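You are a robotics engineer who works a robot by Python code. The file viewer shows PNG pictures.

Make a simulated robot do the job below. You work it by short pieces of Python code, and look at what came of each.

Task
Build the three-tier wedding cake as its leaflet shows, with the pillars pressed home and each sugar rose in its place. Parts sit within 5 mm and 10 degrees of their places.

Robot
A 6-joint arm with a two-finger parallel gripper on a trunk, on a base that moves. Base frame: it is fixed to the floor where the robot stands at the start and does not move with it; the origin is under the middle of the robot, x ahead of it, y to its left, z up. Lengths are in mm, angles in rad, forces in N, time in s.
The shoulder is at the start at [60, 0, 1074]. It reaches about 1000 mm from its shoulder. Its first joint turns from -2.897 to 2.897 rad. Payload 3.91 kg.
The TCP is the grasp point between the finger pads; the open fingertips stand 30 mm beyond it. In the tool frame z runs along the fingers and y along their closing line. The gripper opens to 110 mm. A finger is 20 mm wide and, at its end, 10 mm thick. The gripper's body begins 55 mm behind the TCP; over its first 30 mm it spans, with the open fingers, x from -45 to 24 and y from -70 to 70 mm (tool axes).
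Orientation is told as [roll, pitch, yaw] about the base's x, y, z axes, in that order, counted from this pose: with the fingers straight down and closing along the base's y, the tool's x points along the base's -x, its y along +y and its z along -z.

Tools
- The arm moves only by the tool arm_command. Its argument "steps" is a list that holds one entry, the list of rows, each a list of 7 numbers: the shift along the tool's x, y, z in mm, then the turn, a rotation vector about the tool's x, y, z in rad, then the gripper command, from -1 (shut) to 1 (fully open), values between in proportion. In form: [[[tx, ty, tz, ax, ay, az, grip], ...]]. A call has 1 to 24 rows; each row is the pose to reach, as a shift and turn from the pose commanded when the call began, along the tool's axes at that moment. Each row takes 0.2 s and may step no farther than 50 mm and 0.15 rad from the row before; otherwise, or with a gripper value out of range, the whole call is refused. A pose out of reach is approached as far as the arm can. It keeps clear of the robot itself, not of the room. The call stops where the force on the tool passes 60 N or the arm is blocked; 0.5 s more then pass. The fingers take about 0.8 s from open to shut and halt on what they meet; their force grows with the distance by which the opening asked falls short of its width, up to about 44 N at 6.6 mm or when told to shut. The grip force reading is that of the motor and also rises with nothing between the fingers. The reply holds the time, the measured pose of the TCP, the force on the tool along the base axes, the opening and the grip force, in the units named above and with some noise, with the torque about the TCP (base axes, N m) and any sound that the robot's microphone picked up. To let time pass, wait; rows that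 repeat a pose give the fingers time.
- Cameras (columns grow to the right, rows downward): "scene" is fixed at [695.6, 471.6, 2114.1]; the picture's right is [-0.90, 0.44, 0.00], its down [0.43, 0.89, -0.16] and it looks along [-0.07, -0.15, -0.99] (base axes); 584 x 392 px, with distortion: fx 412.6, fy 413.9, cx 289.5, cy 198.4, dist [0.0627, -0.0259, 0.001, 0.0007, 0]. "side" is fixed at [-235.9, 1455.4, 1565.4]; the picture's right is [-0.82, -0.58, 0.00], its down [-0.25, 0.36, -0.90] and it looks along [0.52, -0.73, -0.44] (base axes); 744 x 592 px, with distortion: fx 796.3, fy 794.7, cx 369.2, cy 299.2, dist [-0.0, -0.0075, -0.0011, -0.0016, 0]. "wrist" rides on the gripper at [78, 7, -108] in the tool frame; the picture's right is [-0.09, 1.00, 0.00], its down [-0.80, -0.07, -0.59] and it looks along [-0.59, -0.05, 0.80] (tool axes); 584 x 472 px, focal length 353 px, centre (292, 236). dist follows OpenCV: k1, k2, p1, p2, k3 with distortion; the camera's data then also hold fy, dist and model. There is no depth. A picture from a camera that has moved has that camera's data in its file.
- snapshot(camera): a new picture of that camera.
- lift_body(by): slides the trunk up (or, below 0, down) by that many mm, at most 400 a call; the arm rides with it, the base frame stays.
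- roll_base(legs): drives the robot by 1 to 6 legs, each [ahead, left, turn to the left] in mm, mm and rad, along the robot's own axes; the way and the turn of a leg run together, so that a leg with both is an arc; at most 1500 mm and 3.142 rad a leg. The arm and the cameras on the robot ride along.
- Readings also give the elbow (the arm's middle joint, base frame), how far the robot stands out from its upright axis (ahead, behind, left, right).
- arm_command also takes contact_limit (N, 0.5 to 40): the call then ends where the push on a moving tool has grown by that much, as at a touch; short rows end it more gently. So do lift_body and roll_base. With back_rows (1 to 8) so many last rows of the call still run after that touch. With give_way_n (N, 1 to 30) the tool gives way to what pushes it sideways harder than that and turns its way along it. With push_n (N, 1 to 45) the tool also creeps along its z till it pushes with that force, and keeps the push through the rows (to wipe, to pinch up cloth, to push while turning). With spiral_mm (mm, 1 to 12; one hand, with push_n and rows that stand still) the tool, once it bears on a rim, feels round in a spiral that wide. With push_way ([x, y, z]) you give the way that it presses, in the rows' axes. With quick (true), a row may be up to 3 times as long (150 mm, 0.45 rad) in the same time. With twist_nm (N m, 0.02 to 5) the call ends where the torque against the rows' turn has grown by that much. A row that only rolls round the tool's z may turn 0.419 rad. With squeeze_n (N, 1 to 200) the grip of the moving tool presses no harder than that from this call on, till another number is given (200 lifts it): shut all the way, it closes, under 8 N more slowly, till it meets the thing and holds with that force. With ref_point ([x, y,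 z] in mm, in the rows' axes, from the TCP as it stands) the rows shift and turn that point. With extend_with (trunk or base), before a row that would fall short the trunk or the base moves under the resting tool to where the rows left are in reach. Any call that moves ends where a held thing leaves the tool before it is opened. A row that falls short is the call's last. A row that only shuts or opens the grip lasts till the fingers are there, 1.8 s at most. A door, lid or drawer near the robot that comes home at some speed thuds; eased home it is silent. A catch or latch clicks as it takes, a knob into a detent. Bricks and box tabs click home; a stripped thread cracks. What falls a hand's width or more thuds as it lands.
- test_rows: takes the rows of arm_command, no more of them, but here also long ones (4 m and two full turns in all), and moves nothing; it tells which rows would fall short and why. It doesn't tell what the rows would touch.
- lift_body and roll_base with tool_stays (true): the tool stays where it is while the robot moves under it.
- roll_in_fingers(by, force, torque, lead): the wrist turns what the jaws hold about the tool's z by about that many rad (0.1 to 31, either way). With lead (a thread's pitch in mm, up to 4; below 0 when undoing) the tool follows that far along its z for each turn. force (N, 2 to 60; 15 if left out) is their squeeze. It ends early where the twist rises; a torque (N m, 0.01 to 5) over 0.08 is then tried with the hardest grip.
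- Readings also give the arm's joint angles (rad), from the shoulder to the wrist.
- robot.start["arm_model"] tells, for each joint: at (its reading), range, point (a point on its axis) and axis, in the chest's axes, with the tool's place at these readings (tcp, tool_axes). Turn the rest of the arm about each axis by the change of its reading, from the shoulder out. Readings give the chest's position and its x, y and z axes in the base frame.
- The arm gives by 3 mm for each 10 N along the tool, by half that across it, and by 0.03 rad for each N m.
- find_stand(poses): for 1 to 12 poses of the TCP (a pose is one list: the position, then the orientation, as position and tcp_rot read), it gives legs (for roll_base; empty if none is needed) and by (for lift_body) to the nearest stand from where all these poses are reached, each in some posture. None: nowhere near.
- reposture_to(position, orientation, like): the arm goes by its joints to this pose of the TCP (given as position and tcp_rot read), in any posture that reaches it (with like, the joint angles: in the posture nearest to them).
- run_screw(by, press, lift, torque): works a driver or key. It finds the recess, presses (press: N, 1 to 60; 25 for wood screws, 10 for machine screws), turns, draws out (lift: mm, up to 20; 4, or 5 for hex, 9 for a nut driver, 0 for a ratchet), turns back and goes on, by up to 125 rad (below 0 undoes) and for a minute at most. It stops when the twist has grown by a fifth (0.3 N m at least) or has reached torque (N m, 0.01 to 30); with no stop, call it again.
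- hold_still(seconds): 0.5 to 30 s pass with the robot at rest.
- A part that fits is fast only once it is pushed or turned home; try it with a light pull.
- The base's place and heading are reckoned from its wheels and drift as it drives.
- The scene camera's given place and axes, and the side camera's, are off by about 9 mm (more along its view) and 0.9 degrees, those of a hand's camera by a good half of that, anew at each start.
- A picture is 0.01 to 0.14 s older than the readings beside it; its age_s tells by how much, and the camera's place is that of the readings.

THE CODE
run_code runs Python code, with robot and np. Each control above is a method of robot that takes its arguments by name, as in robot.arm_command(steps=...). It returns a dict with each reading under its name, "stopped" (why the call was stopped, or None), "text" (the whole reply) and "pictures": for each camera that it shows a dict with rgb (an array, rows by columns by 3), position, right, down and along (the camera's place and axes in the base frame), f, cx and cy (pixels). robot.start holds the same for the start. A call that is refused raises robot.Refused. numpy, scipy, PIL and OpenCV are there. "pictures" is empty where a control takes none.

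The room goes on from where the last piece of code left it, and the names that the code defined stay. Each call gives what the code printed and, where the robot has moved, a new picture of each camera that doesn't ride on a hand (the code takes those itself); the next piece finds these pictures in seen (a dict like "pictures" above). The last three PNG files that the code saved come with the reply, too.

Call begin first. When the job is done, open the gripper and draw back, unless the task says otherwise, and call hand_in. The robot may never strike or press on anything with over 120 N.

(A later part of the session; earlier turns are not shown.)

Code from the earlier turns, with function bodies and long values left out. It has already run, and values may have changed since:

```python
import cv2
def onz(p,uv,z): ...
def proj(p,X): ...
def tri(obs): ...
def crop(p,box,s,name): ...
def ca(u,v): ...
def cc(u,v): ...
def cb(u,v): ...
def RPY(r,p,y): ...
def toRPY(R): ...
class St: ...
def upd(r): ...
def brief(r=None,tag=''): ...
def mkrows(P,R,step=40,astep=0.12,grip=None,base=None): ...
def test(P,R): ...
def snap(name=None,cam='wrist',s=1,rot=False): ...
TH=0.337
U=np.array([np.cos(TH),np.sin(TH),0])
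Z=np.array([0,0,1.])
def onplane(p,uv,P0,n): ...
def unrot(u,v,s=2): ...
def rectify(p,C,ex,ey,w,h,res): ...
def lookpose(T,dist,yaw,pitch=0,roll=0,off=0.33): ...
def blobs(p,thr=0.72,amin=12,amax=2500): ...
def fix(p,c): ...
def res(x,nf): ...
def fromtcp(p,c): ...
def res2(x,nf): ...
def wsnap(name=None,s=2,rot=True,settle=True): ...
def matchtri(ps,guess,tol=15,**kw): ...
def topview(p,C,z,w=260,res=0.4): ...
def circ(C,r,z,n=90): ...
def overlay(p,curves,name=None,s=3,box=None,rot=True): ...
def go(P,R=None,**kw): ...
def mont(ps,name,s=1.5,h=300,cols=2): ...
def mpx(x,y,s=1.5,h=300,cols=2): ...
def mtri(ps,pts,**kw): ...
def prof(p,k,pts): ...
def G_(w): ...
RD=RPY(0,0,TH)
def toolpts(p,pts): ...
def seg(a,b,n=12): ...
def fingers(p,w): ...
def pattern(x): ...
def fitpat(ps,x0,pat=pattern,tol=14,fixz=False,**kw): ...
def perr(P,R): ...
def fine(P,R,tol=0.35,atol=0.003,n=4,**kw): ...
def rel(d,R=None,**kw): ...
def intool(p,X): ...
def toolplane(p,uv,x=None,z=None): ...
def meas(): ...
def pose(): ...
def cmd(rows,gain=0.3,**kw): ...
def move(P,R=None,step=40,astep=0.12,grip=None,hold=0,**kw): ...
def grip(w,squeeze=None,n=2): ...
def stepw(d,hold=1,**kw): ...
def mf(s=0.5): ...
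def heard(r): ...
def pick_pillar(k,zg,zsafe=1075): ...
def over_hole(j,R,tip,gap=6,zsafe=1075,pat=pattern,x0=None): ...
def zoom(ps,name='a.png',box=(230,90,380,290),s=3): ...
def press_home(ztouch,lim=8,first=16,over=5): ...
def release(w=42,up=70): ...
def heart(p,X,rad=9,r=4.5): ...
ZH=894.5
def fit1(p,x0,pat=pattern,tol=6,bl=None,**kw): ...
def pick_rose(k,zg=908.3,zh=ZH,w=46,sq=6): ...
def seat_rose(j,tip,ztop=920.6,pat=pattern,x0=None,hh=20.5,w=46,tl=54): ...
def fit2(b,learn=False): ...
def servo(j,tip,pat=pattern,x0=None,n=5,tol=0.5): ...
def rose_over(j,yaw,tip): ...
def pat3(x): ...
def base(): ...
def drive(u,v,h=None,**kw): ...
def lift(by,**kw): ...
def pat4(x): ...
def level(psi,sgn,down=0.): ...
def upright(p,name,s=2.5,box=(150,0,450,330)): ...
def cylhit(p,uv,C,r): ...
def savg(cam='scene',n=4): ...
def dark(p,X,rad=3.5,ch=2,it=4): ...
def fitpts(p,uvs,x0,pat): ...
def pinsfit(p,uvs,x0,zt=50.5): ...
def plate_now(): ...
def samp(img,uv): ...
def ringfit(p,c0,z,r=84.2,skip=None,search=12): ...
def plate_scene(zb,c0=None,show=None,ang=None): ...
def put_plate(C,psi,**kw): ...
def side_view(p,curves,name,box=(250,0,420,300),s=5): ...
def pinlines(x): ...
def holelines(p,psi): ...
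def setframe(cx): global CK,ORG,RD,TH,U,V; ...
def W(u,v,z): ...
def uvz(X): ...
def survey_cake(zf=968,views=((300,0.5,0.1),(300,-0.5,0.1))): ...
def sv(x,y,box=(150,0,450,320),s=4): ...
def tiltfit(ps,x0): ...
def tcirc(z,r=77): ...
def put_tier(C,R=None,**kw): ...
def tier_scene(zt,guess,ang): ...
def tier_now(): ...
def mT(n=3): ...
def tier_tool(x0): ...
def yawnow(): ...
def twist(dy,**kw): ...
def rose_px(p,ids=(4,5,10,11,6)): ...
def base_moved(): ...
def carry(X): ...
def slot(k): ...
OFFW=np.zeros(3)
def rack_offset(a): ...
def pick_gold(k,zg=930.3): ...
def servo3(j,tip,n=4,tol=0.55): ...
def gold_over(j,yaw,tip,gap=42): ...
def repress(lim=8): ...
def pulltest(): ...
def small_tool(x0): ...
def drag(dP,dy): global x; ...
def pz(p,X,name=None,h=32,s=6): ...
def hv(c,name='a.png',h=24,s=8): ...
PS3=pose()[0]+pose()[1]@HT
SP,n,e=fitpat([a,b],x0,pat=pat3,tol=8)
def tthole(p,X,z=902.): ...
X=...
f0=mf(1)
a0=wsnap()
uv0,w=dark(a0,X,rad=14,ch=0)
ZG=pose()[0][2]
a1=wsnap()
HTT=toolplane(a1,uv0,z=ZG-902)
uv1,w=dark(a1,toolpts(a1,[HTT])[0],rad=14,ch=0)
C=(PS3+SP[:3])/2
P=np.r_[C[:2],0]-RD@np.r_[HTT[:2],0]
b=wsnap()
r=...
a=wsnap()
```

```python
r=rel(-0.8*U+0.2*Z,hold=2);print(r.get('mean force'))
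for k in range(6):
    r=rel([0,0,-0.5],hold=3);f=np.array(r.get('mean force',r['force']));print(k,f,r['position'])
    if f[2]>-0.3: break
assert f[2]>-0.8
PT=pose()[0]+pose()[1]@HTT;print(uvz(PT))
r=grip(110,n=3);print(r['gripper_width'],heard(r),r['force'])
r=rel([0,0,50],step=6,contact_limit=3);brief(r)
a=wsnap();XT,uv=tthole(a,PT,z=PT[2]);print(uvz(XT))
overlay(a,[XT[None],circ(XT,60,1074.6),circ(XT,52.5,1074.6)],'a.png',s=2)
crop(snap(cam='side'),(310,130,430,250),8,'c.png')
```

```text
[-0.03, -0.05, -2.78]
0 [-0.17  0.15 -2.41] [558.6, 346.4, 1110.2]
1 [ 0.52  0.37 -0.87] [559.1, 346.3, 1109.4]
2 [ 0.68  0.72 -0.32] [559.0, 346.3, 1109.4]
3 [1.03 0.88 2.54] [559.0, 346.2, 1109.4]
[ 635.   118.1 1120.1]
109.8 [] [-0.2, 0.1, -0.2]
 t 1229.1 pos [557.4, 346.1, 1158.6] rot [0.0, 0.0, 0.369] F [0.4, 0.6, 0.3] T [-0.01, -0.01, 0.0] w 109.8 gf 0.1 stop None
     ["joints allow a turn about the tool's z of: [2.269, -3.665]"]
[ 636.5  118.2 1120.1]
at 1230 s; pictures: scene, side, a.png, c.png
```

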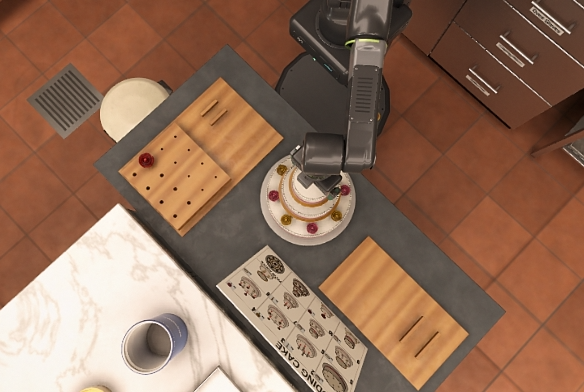

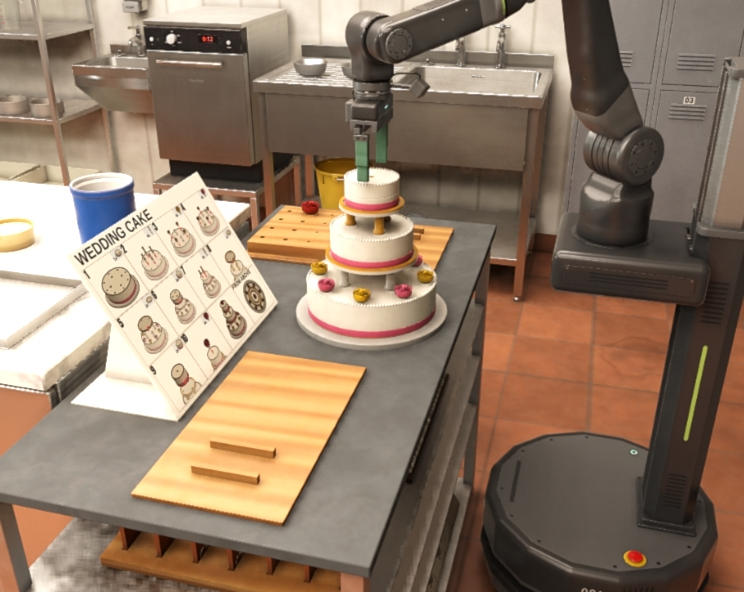

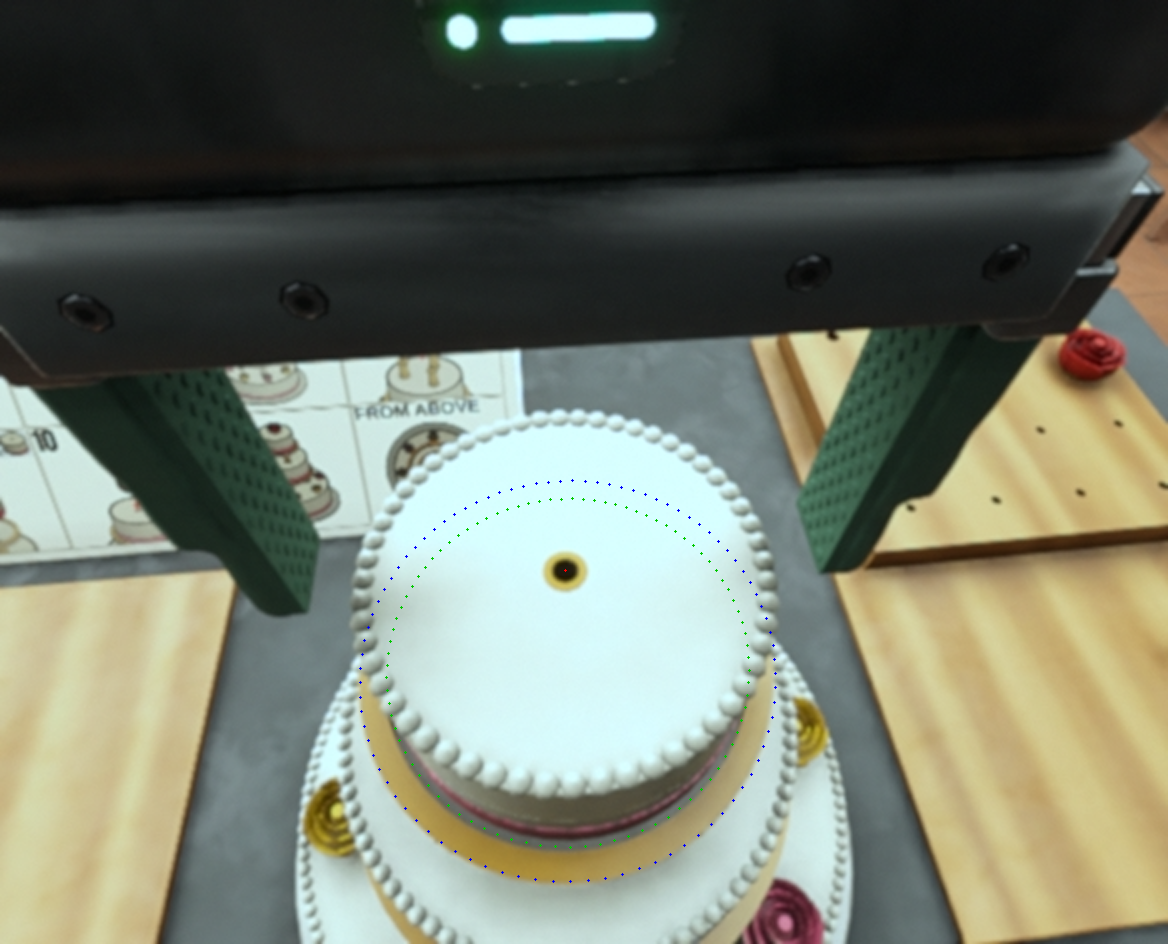

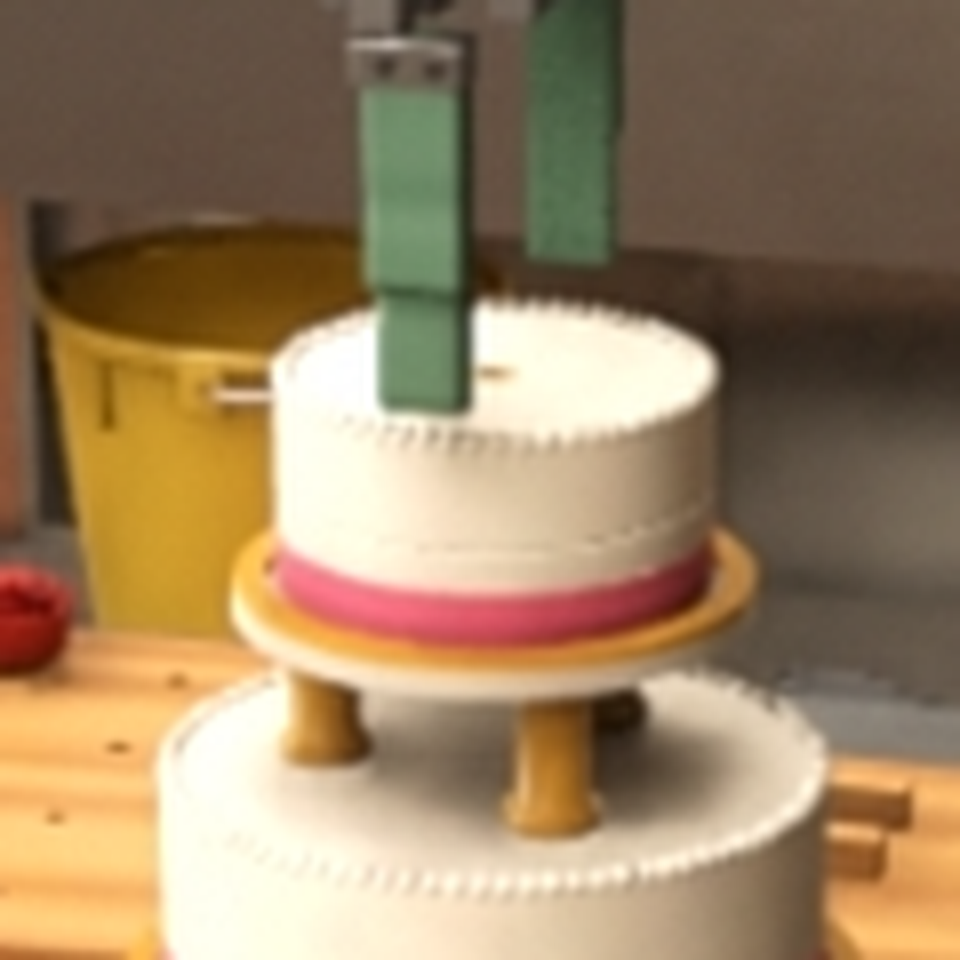

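```python
t=slot('r')+OFFW;print(uvz(t),ZH)
r=rel([0,0,50],step=20)
go(W(700,-150,1200),RD,grip=G_(66))
print(test(np.r_[t[:2],1000],RD),test(np.r_[t[:2],905],RD))
go(np.r_[t[:2],1100],RD)
ps=[]
go(np.r_[t[:2],1000]-50*U,RD,hold=1);ps.append(wsnap())
go(np.r_[t[:2],965],RD,hold=1);ps.append(wsnap())
X=np.r_[t[:2],903]
overlay(ps[0],[X[None],circ(X,22,897)],'a.png',s=2);overlay(ps[1],[X[None],circ(X,22,897)],'b.png',s=2)
```

```text
[ 914.2 -300.     0. ] 894.5
every row is in reach every row is in reach
at 1239 s; pictures: scene, side, a.png, b.png
```

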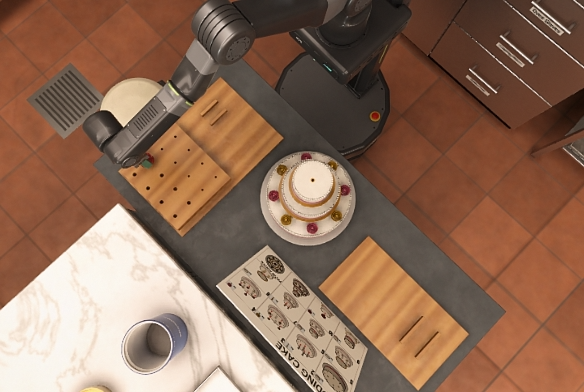

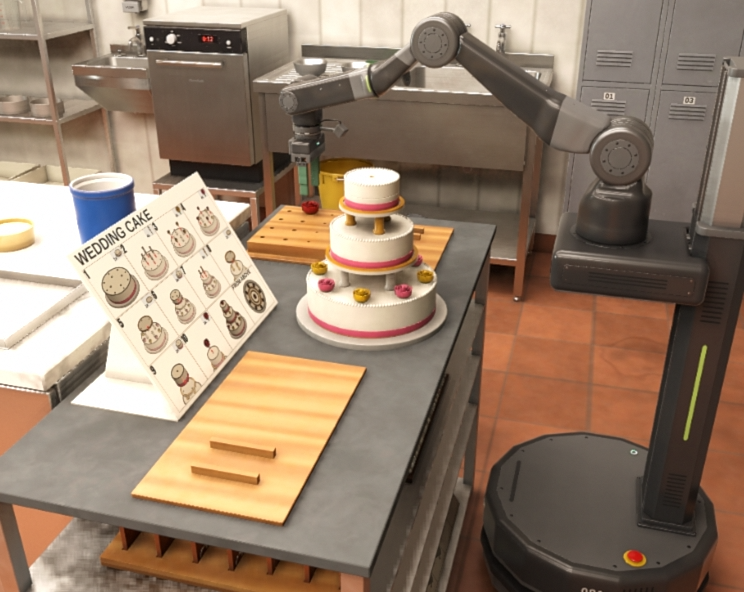

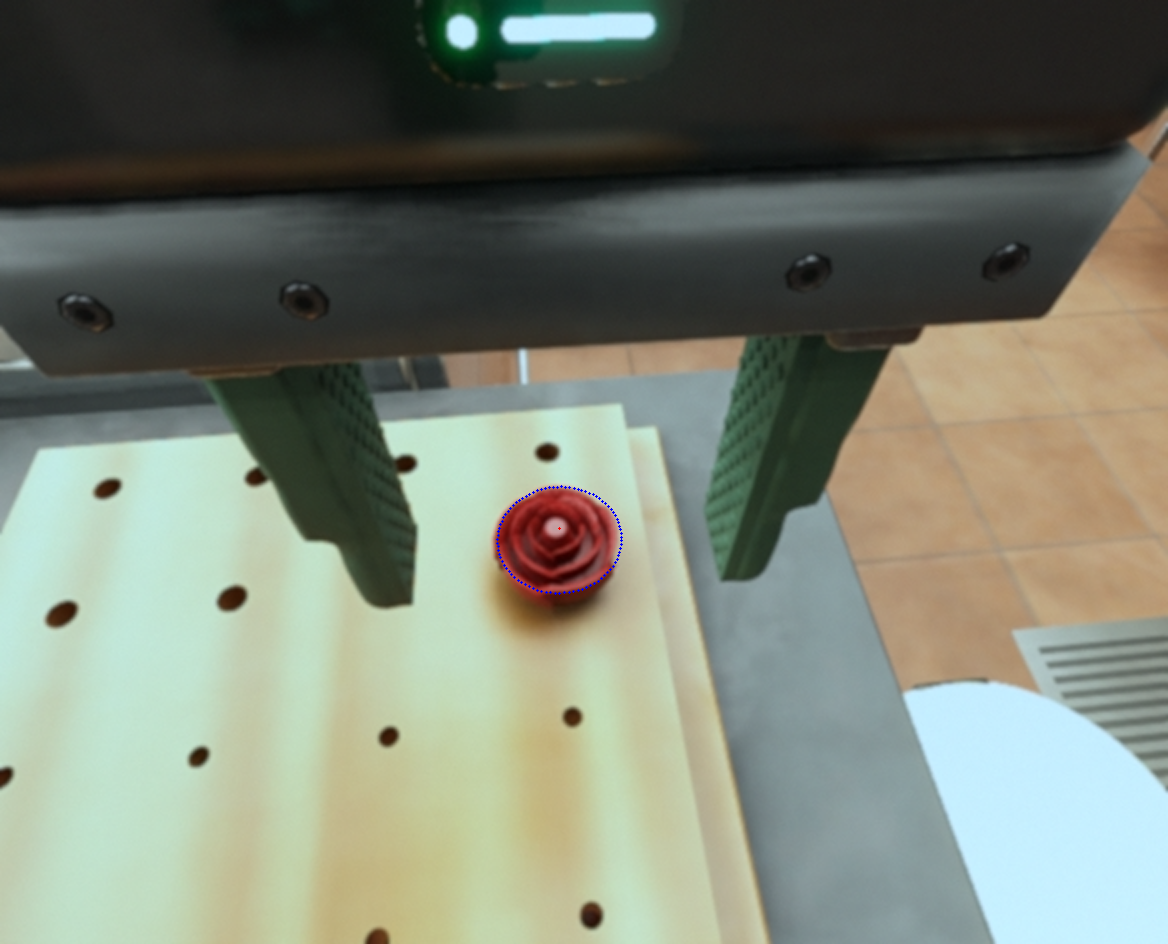

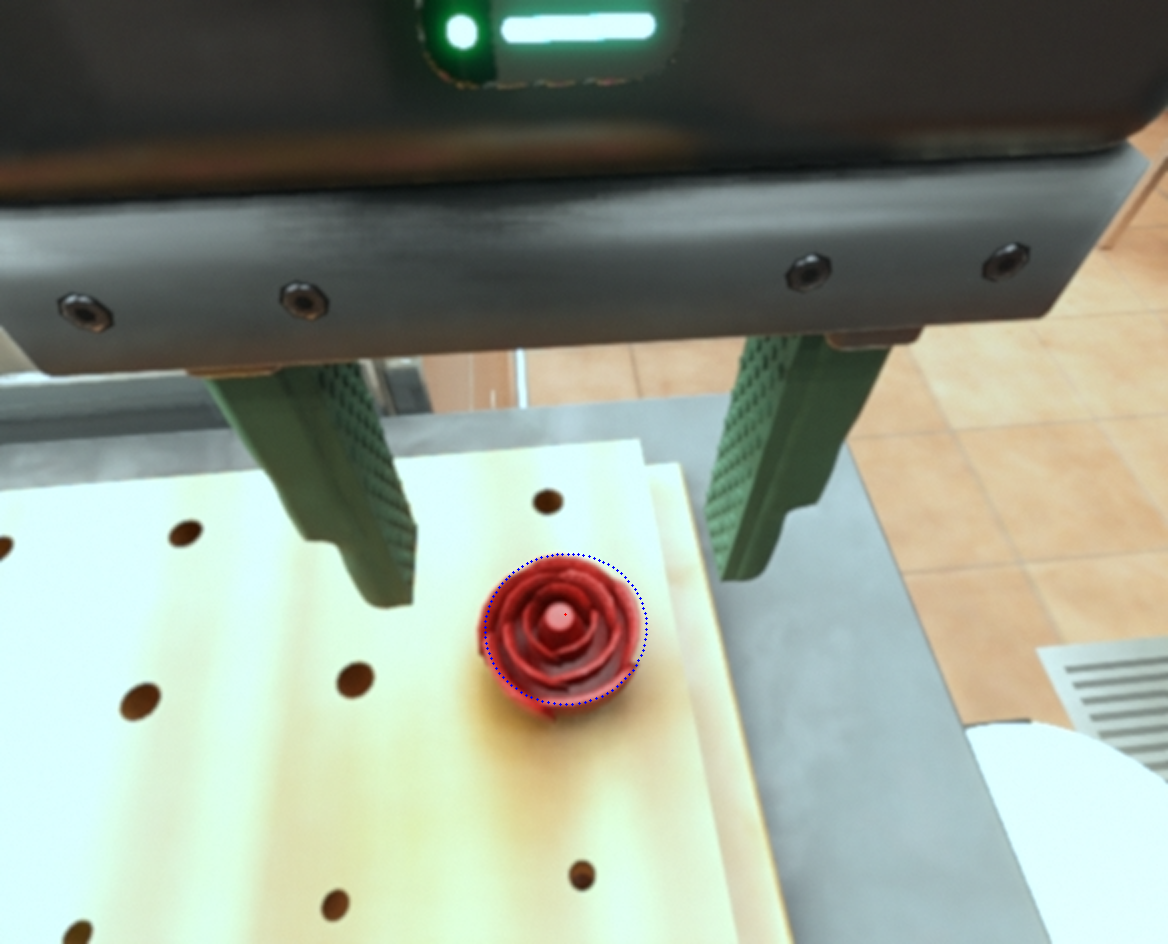

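```python
def heartR(p,X,rad=10):
    uv=proj(p,X)[0];im=p['rgb'].astype(float)[...,1:].mean(2)
    s=4;h=35;u0,v0=int(uv[0])-h,int(uv[1])-h;n=2*h+1
    sub=cv2.resize(im[v0:v0+n,u0:u0+n],None,fx=s,fy=s,interpolation=cv2.INTER_CUBIC)
    r=3.5*p['f']/np.linalg.norm(X-p['position'])
    yy,xx=np.mgrid[-70:71,-70:71];d=np.hypot(xx,yy/0.9)/s
    k1=(d<r)*1.;k2=((d>r+1)&(d<r*1.7))*1.
    sc=cv2.filter2D(sub,-1,k1/k1.sum()-k2/k2.sum())
    yy,xx=np.mgrid[:n*s,:n*s];px=(xx+.5)/s-.5+u0;py=(yy+.5)/s-.5+v0
    sc[np.hypot(px-uv[0],py-uv[1])>rad]=-1e9
    i=np.unravel_index(sc.argmax(),sc.shape);return np.array([px[i],py[i]]),sc.max()
ob=[]
for p in ps:
    uv,sc=heartR(p,X);ob.append((p,uv));print(uv,sc,uvz(onz(p,uv,903)))
X=onz(ps[1],ob[1][1],903)
for z in (942,922):
    d=intool(ob[-1][0],X);P=pose()[0]+pose()[1]@np.r_[d[:2]-[0,-0.3],0]
    r=move(np.r_[P[:2],z],RD,step=10,contact_limit=3);assert not r['stopped'],r['text']
    a=wsnap();uv,sc=heartR(a,X);assert sc>40,sc;X=onz(a,uv,903);ob.append((a,uv));print(z,sc,uvz(X),intool(a,X))
for zt in (900,901,902,903,904,905): print(zt,[float(uvz(onz(p,uv,zt))[0]) for p,uv in ob])
print([uvz(onz(a,q[:2],874)) for q in blobs(a,thr=0.6)])
overlay(a,[X[None],circ(X,22,897)],'a.png',s=2)
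crop(snap(cam='side'),(270,150,350,230),10,'c.png')
```

```text
[305.625 207.625] 121.3717856745489 [ 914.5 -298.8  903. ]
[303.625 163.375] 120.32692806254633 [ 913.8 -298.4  903. ]
942 103.99367358593375 [ 912.4 -298.4  903. ] [ 1.94216937e+00 -1.69499238e-02  3.87317636e+01]
922 94.18516932387101 [ 913.  -299.1  903. ] [ 0.06743967 -0.73018525 19.06002097]
900 [916.4, 915.2, 914.0, 914.9]
901 [915.8, 914.8, 913.5, 914.3]
902 [915.1, 914.3, 912.9, 913.7]
903 [914.5, 913.8, 912.4, 913.0]
904 [913.9, 913.4, 911.9, 912.4]
905 [913.2, 912.9, 911.4, 911.8]
[array([ 854.4, -240.5,  874. ]), array([ 856.4, -300.9,  874. ]), array([ 909.1, -178. ,  874. ]), array([ 911. , -238.6,  874. ]), array([ 965.9, -175.9,  874. ]), array([ 969.8, -297.4,  874. ])]
at 1243 s; pictures: scene, side, a.png, c.png
```

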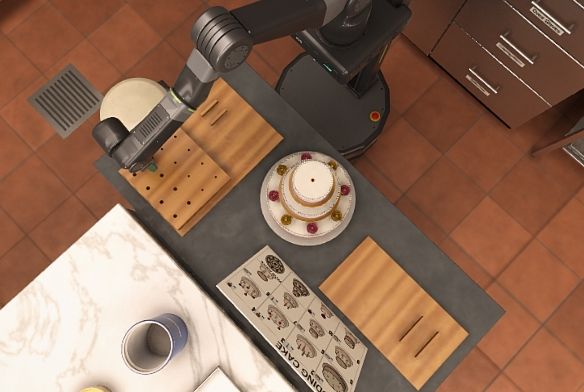

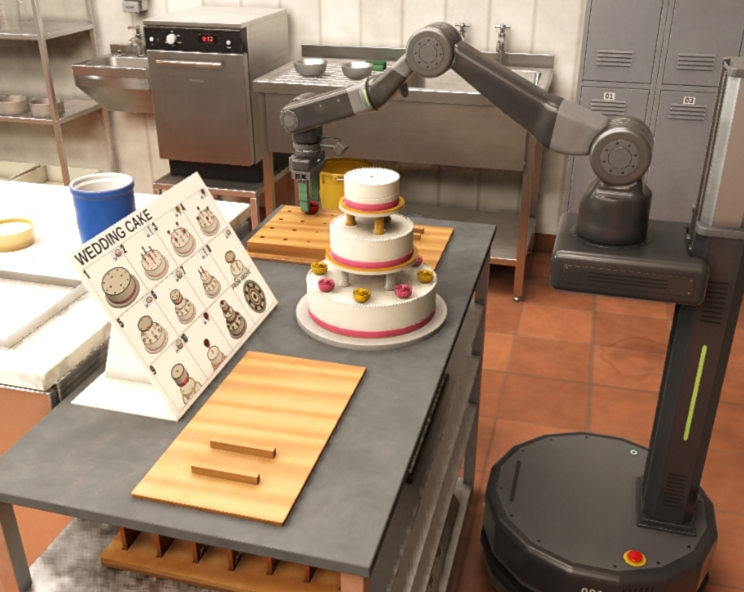

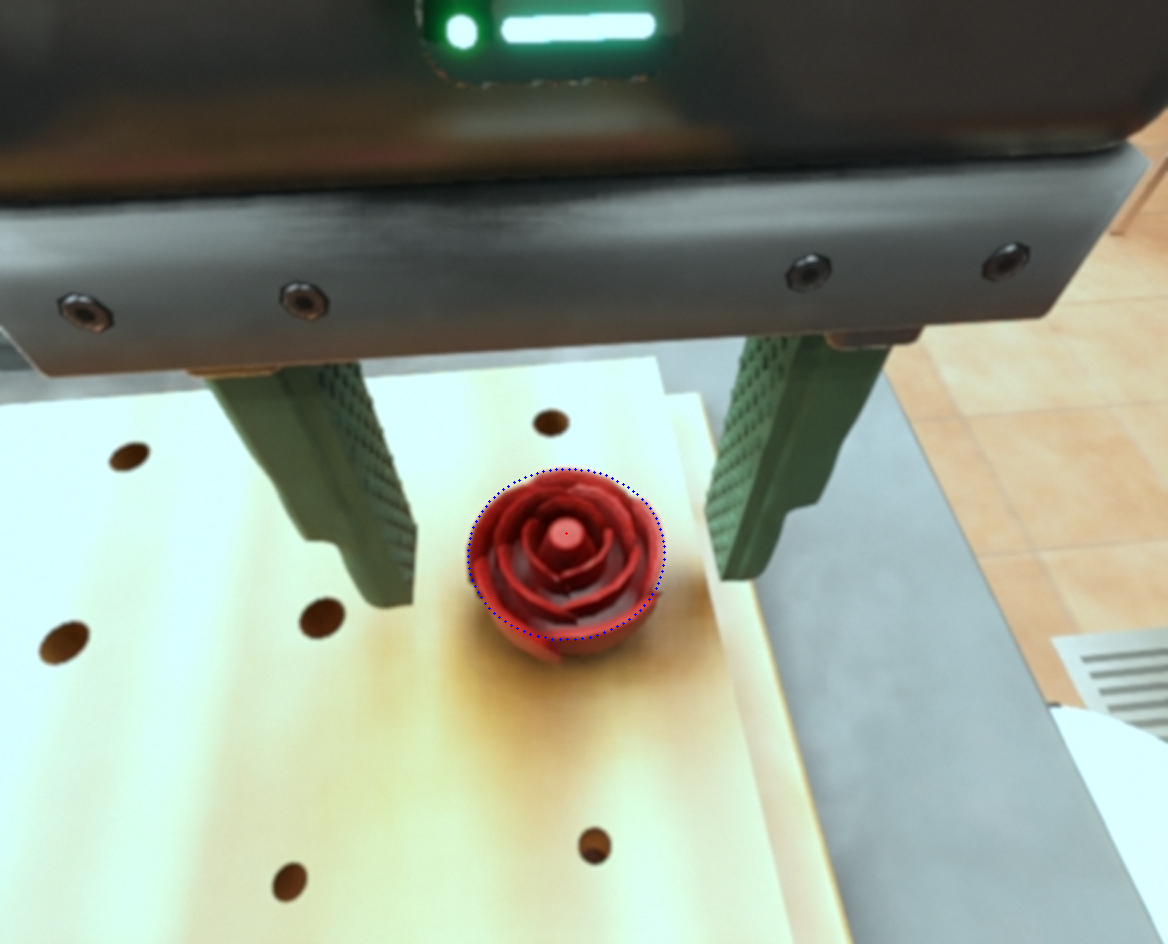

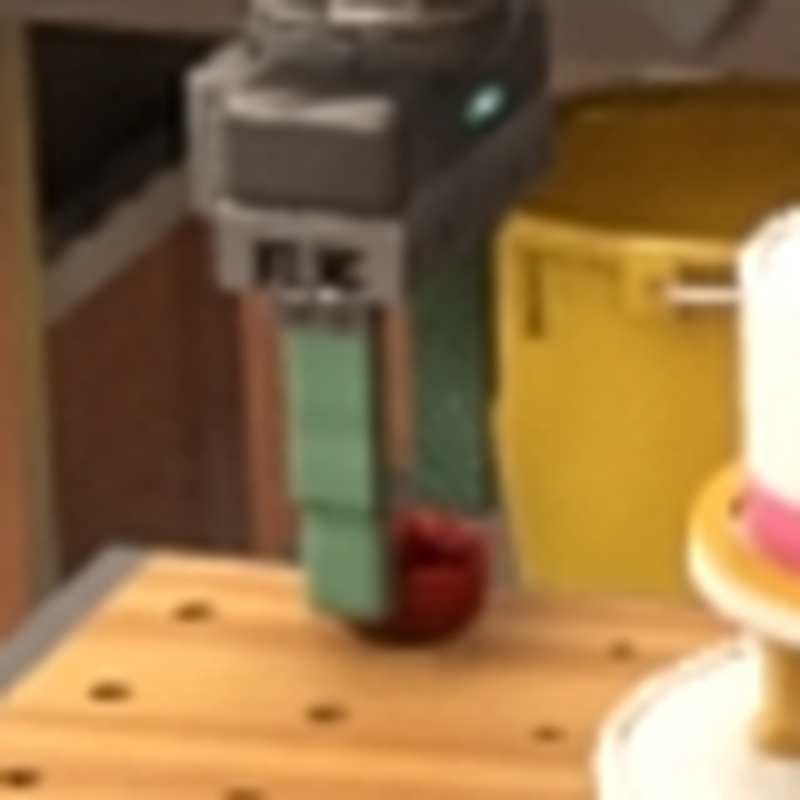

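```python
d=intool(a,X);P=pose()[0]+pose()[1]@np.r_[(d[:2]-[0,-0.3])*0.8,0]
r=move(np.r_[P[:2],909.5],RD,step=5,contact_limit=3,grip=G_(58));assert not r['stopped'],r['text']
a=wsnap();uv,sc=heartR(a,X);assert sc>40;X=onz(a,uv,903);d0=intool(a,X);print(d0,sc);assert np.linalg.norm(d0[:2])<2.5
r=grip(0,squeeze=6,n=3);brief(r);print(mf(0.6));z0=pose()[0][2]
a2=wsnap();uv,sc=heartR(a2,X);print('gripped',toolplane(a2,uv,z=z0-903))
r=rel([0,0,10],step=3,contact_limit=5);brief(r);assert not r['stopped']
r=rel([0,0,50],step=8,contact_limit=5);brief(r);assert not r['stopped']
b=wsnap();uv,sc=heartR(b,toolpts(b,[[0,0,z0-903]])[0]);hp=toolplane(b,uv,z=z0-903);print('heart',hp,sc)
hs=[intool(b,onz(b,q[:2],874)).round(1) for q in blobs(b,thr=0.6)];print([h for h in hs if np.linalg.norm(h[:2])<8])
overlay(b,[toolpts(b,[hp])],'a.png',s=2)
crop(snap(cam='side'),(270,150,350,230),10,'c.png')
```

```text
[ 0.20851071 -0.23293542  6.83019031] 90.17729989421969
 t 1246.6 pos [968.2, 56.7, 910.5] rot [0.002, -0.006, 0.365] F [-0.2, -0.6, 1.0] T [0.0, -0.01, 0.0] w 42.8 gf 5.8 stop None
     ['mean force: [0.04, 0.08, 0.09]', "joints allow a turn about the tool's z of: [2.967, -2.793]"]
[-0.09  0.09 -0.26]
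gripped [ 0.57744901 -0.21220298  6.83      ]
 t 1249.0 pos [966.4, 56.9, 920.8] rot [0.002, -0.006, 0.365] F [0.0, 0.3, -0.5] T [0.0, -0.02, -0.03] w 42.8 gf 5.6 stop None
     ["joints allow a turn about the tool's z of: [2.967, -2.793]"]
 t 1251.5 pos [969.3, 55.4, 970.6] rot [0.002, -0.006, 0.365] F [0.1, -0.3, -0.5] T [0.01, 0.0, -0.01] w 42.8 gf 5.9 stop None
     ["joints allow a turn about the tool's z of: [2.967, -2.793]"]
heart [ 0.82269068 -0.19841882  6.83      ] 73.64904776139807
[]
at 1252 s; pictures: scene, side, a.png, c.png
```

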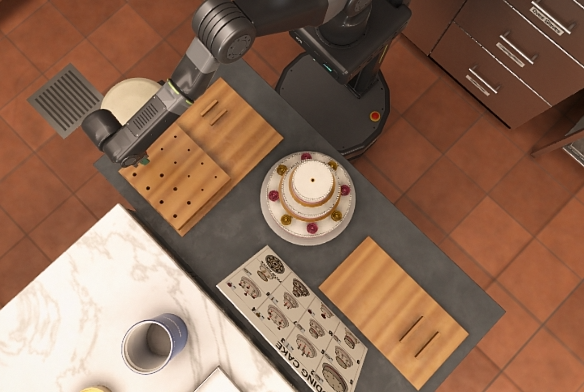

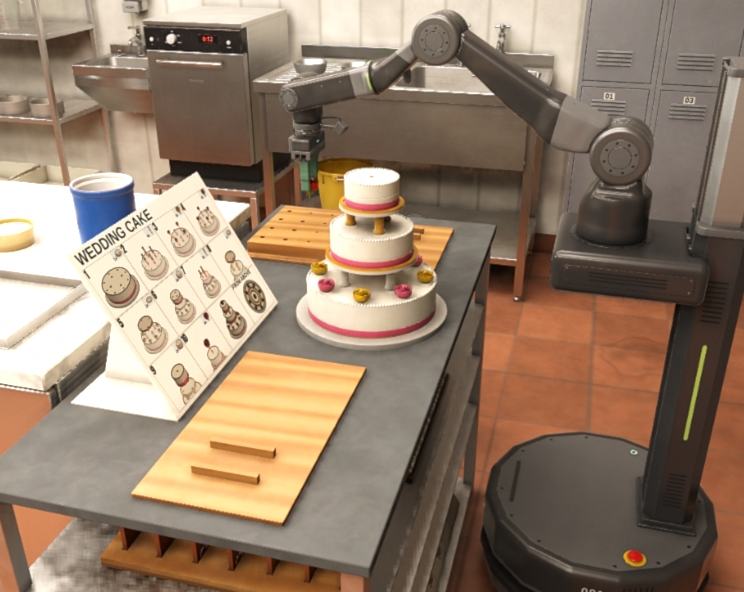

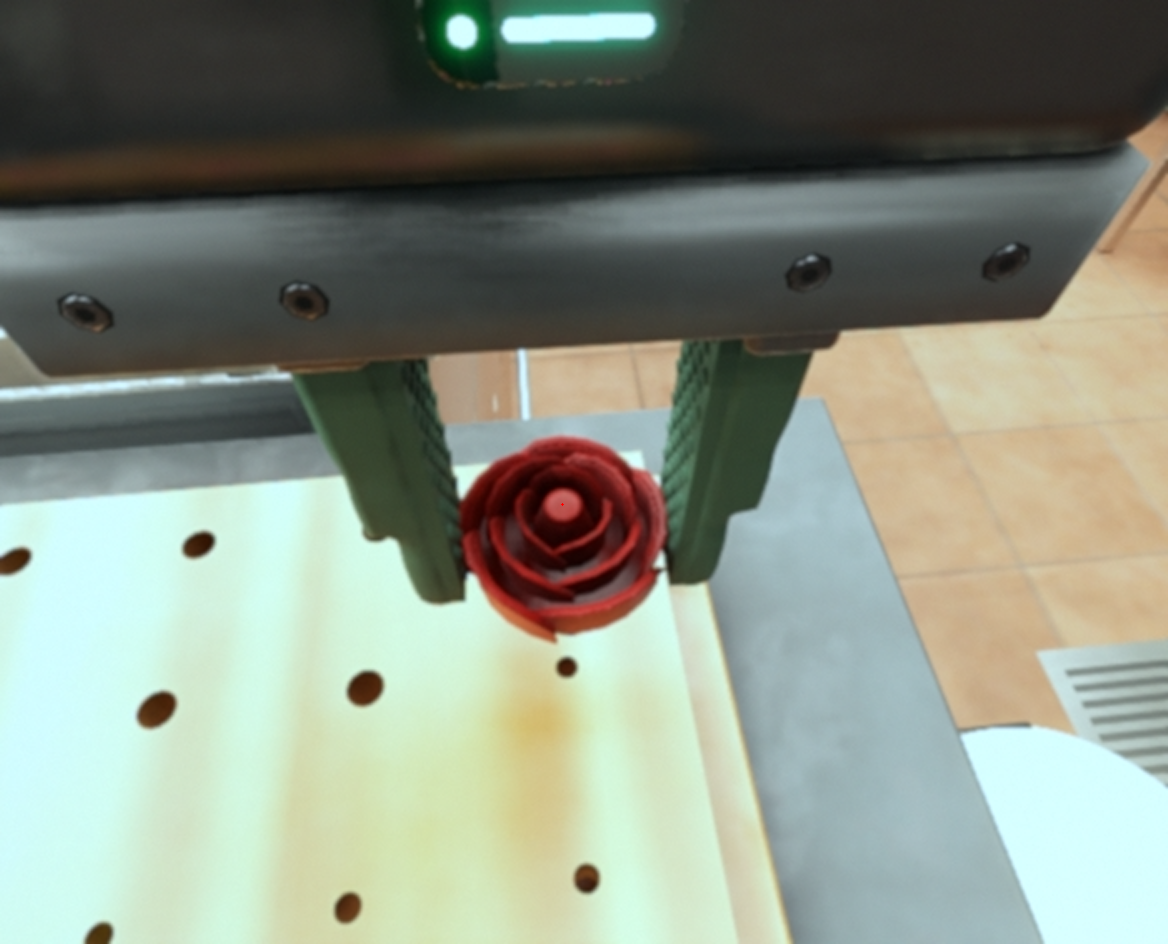

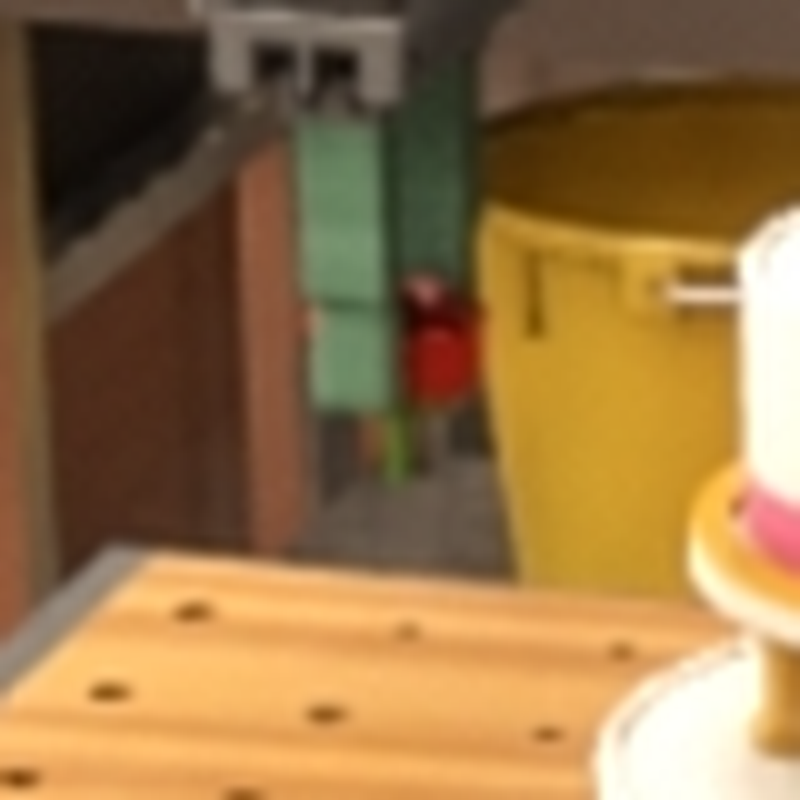

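```python
uvh=uv.copy()
r=go(W(860,-260,1100),RD,step=30);r=go(W(720,-130,1230),RD,step=30);print(r['stopped'])
ZT=1121.3;tip=np.array([0.9,-0.3,59.])
H=np.r_[(XT[:2]+PT[:2])/2,ZT]
r=go(np.r_[H[:2],1230]-RD@np.r_[tip[:2],0],RD,step=30,hold=1)
obs=[]
def holeat(name=None):
    global H
    p=wsnap();uv,w=dark(p,H,rad=9,ch=0);X=onz(p,uv,ZT);assert np.linalg.norm(X-H)<5 and w>3000,(X,w);H=X;obs.append((p,uv))
    d=intool(p,X);print('hole in tool',d.round(2),uvz(X),round(w));return p,d
a,d=holeat()
r=rel(pose()[1]@np.r_[(d-tip)[:2]*0.8,22],step=10,hold=1);b,d=holeat()
uv,sc=heartR(b,toolpts(b,[hp])[0]);print(toolplane(b,uv,z=hp[2]))
overlay(b,[H[None],circ(H,48,ZT+1)],'a.png',s=2)
crop(snap(cam='side'),(330,110,410,190),10,'c.png')
```

```text
None
hole in tool [  0.47  -0.71 107.98] [ 636.1  117.9 1121.3] 9354
hole in tool [ 0.86  0.61 86.17] [ 635.5  118.5 1121.3] 11833
[ 0.70013277 -0.20530736  6.83      ]
at 1261 s; pictures: scene, side, a.png, c.png
```

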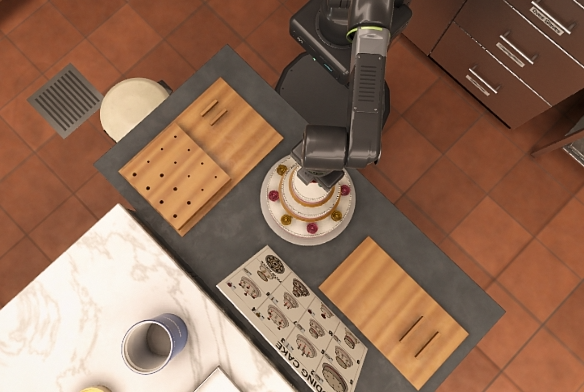

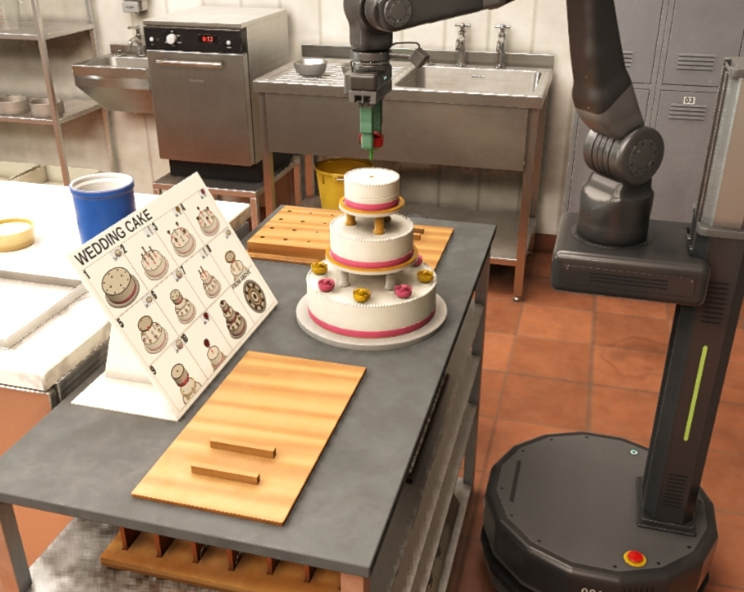

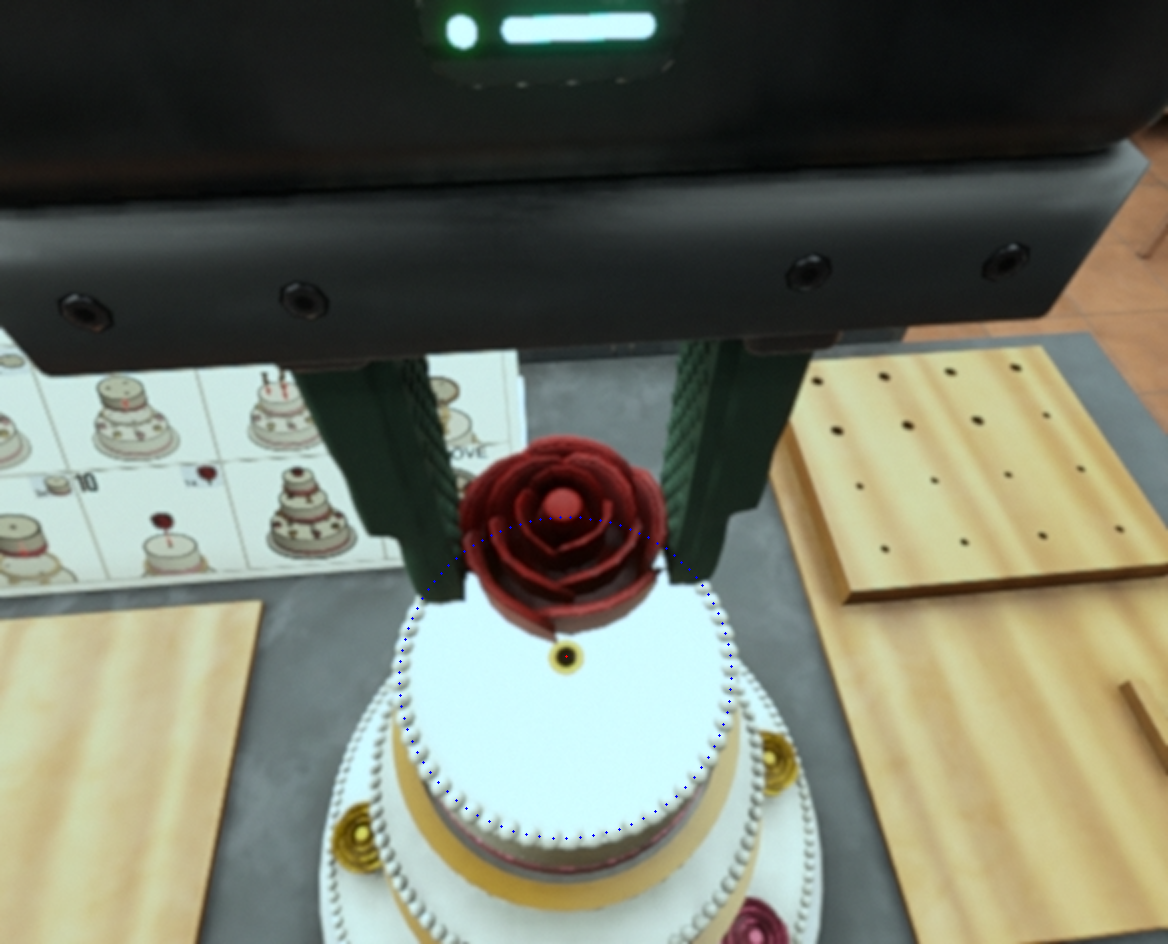

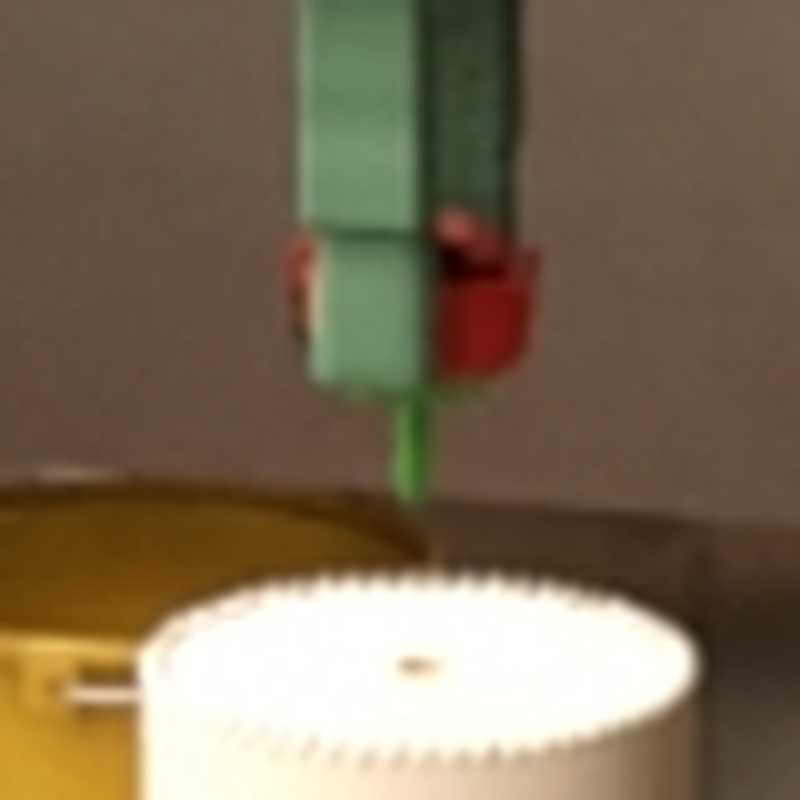

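```python
r=rel(pose()[1]@np.r_[-0.3,0.8,0],hold=1);b,d=holeat()
b0=b
r=rel([0,0,-24],step=5,contact_limit=2);brief(r)
b=wsnap()
def beads(p,X0,z):
    # centre of the bead ring from its near half, by template against the picture with the hole in view
    g0=cv2.GaussianBlur(b0['rgb'].mean(2).astype(np.float32),(0,0),0.7);g1=cv2.GaussianBlur(p['rgb'].mean(2).astype(np.float32),(0,0),0.7)
    A,Rr=np.meshgrid(TH+np.radians(np.linspace(95,265,260)),np.linspace(44.5,49.5,8));Q=np.c_[(Rr*np.cos(A)).ravel(),(Rr*np.sin(A)).ravel(),np.full(A.size,z)]
    X0=np.r_[X0[:2],0];t0=samp(g0,proj(b0,Q+X0));t0=(t0-t0.mean())/t0.std();best=[]
    for dx in np.arange(-3,3.01,0.15):
        for dy in np.arange(-3,3.01,0.15):
            t=samp(g1,proj(p,Q+X0+[dx,dy,0]));best.append((((t-t.mean())/t.std()*t0).mean(),dx,dy))
    s,dx,dy=max(best);return np.r_[X0[:2]+[dx,dy],ZT],s
Xb,s=beads(b,H,ZT+1);print(intool(b,Xb),s)
def stemside():
    p=savg('side',5);im=p['rgb'];cols=np.arange(364,380)
    gr=im[...,1]-0.5*(im[...,0]+im[...,2])
    for row in range(160,180): 
        w=np.clip(gr[row,364:380]-np.median(gr[row,360:384])-3,0,None);dk=np.clip(np.median(im[row,360:384,2])-im[row,364:380,2]-8,0,None)
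        print(row,'green',(w@cols/max(w.sum(),1e-6)).round(2),round(w.sum()),'dark',(dk@cols/max(dk.sum(),1e-6)).round(2),round(dk.sum()))
    crop(im.astype(np.uint8),(340,135,404,199),14,'c.png')
stemside()
```

```text
hole in tool [ 1.01 -0.27 86.15] [ 635.4  118.3 1121.3] 12578
 t 1263.6 pos [559.9, 347.1, 1183.1] rot [-0.003, 0.004, 0.377] F [-0.6, -0.1, -0.3] T [0.02, 0.0, 0.02] w 42.8 gf 5.1 stop None
     ["joints allow a turn about the tool's z of: [2.269, -3.665]"]
[ 0.9944406  -0.45327703 62.04565384] 0.96448594
160 green 367.09 121 dark 375.68 106
161 green 367.17 98 dark 374.87 72
162 green 367.63 68 dark 373.86 44
163 green 369.33 52 dark 0.0 0
164 green 370.3 60 dark 365.76 44
165 green 370.38 68 dark 366.06 59
166 green 370.45 81 dark 369.52 5
167 green 370.47 86 dark 370.7 73
168 green 370.45 83 dark 370.78 242
169 green 370.45 65 dark 370.76 376
170 green 370.43 41 dark 370.78 406
171 green 370.42 28 dark 370.8 376
172 green 370.29 17 dark 370.76 276
173 green 369.87 8 dark 370.61 116
174 green 368.31 10 dark 371.0 5
175 green 366.82 14 dark 371.66 80
176 green 365.66 13 dark 371.43 330
177 green 364.97 7 dark 371.48 167
178 green 364.61 5 dark 371.25 1
179 green 364.4 3 dark 378.17 1
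at 1264 s; pictures: scene, side, c.png
```

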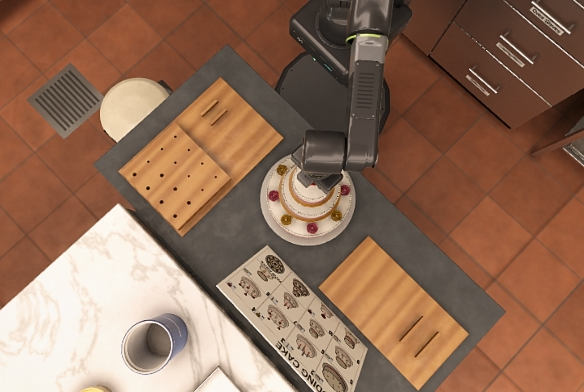

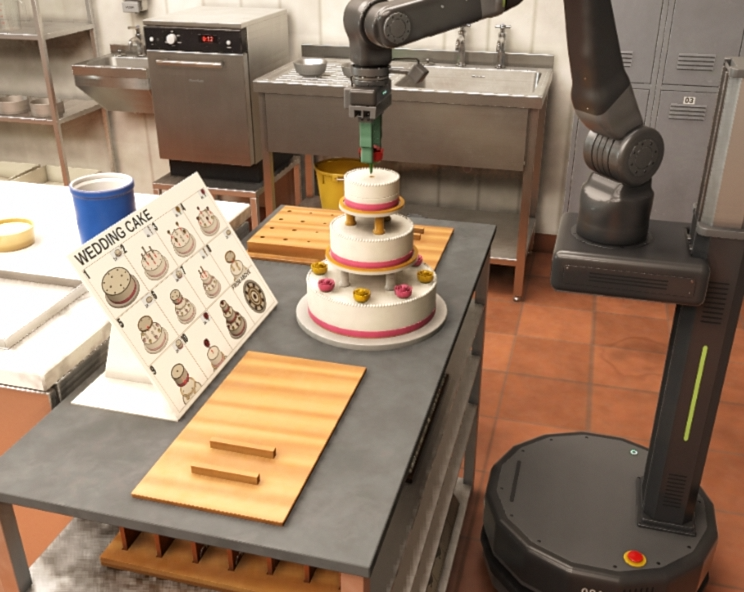

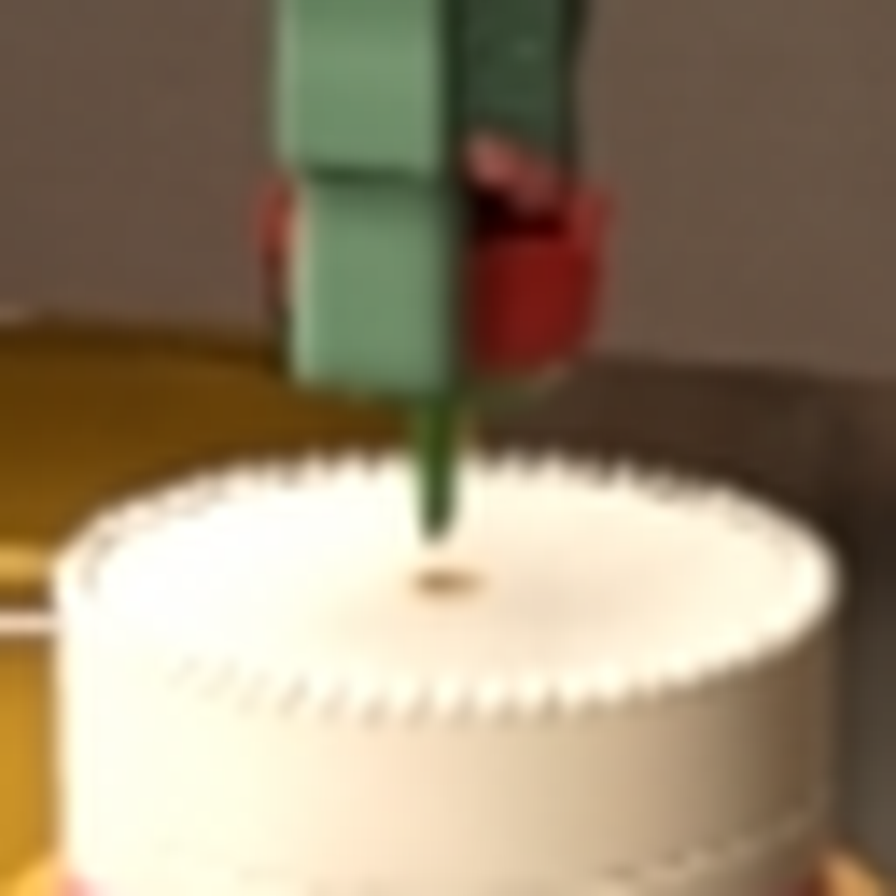

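```python
def stemcol(r0=169,r1=173):
    im=savg('side',4)['rgb'];cols=np.arange(364,380)
    def c(rows):
        dk=np.clip(np.median(im[rows,360:384,2],axis=1)[:,None]-im[rows,364:380,2]-8,0,None).sum(0);return dk@cols/dk.sum()
    return c(slice(r0,r1))
r=rel(pose()[1]@np.r_[1.15,-0.15,0],hold=2);b=wsnap();Xb,s=beads(b,H,ZT+1);print(intool(b,Xb),s,stemcol())
r=rel([0,0,-3],step=1,contact_limit=2);b=wsnap();Xb,s=beads(b,H,ZT+1);print(r['stopped'],intool(b,Xb),s,stemcol(170,174))
r=rel([0,0,-10],step=0.8,contact_limit=2);brief(r);print(mf())
b=wsnap();uv,sc=heartR(b,toolpts(b,[hp])[0]);print(toolplane(b,uv,z=hp[2]))
crop(savg('side')['rgb'].astype(np.uint8),(340,135,404,199),14,'c.png')
```

```text
[ 0.1960801  -0.62907978 62.39417691] 0.95121855 371.12754435107377
None [-0.8496514  -0.83206491 59.2439224 ] 0.94335717 371.76142421934503
 t 1269.5 pos [558.3, 348.2, 1174.2] rot [-0.003, 0.004, 0.377] F [0.3, -0.4, -0.8] T [0.0, 0.03, -0.01] w 42.8 gf 5.2 stop stopped in row 10: the force on the tool changed by as much as was asked; the commanded pose now lies on the row's line, as far along as the tool got
     ["joints allow a turn about the tool's z of: [2.269, -3.665]", "stopped in row 10: the force on the tool changed by as much as was asked; the commanded pose now lies on the row's line, as far along as the tool got"]
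[ 0.02  0.09 -0.08]
[ 0.70013277 -0.20530736  6.83      ]
at 1270 s; pictures: scene, side, c.png
```

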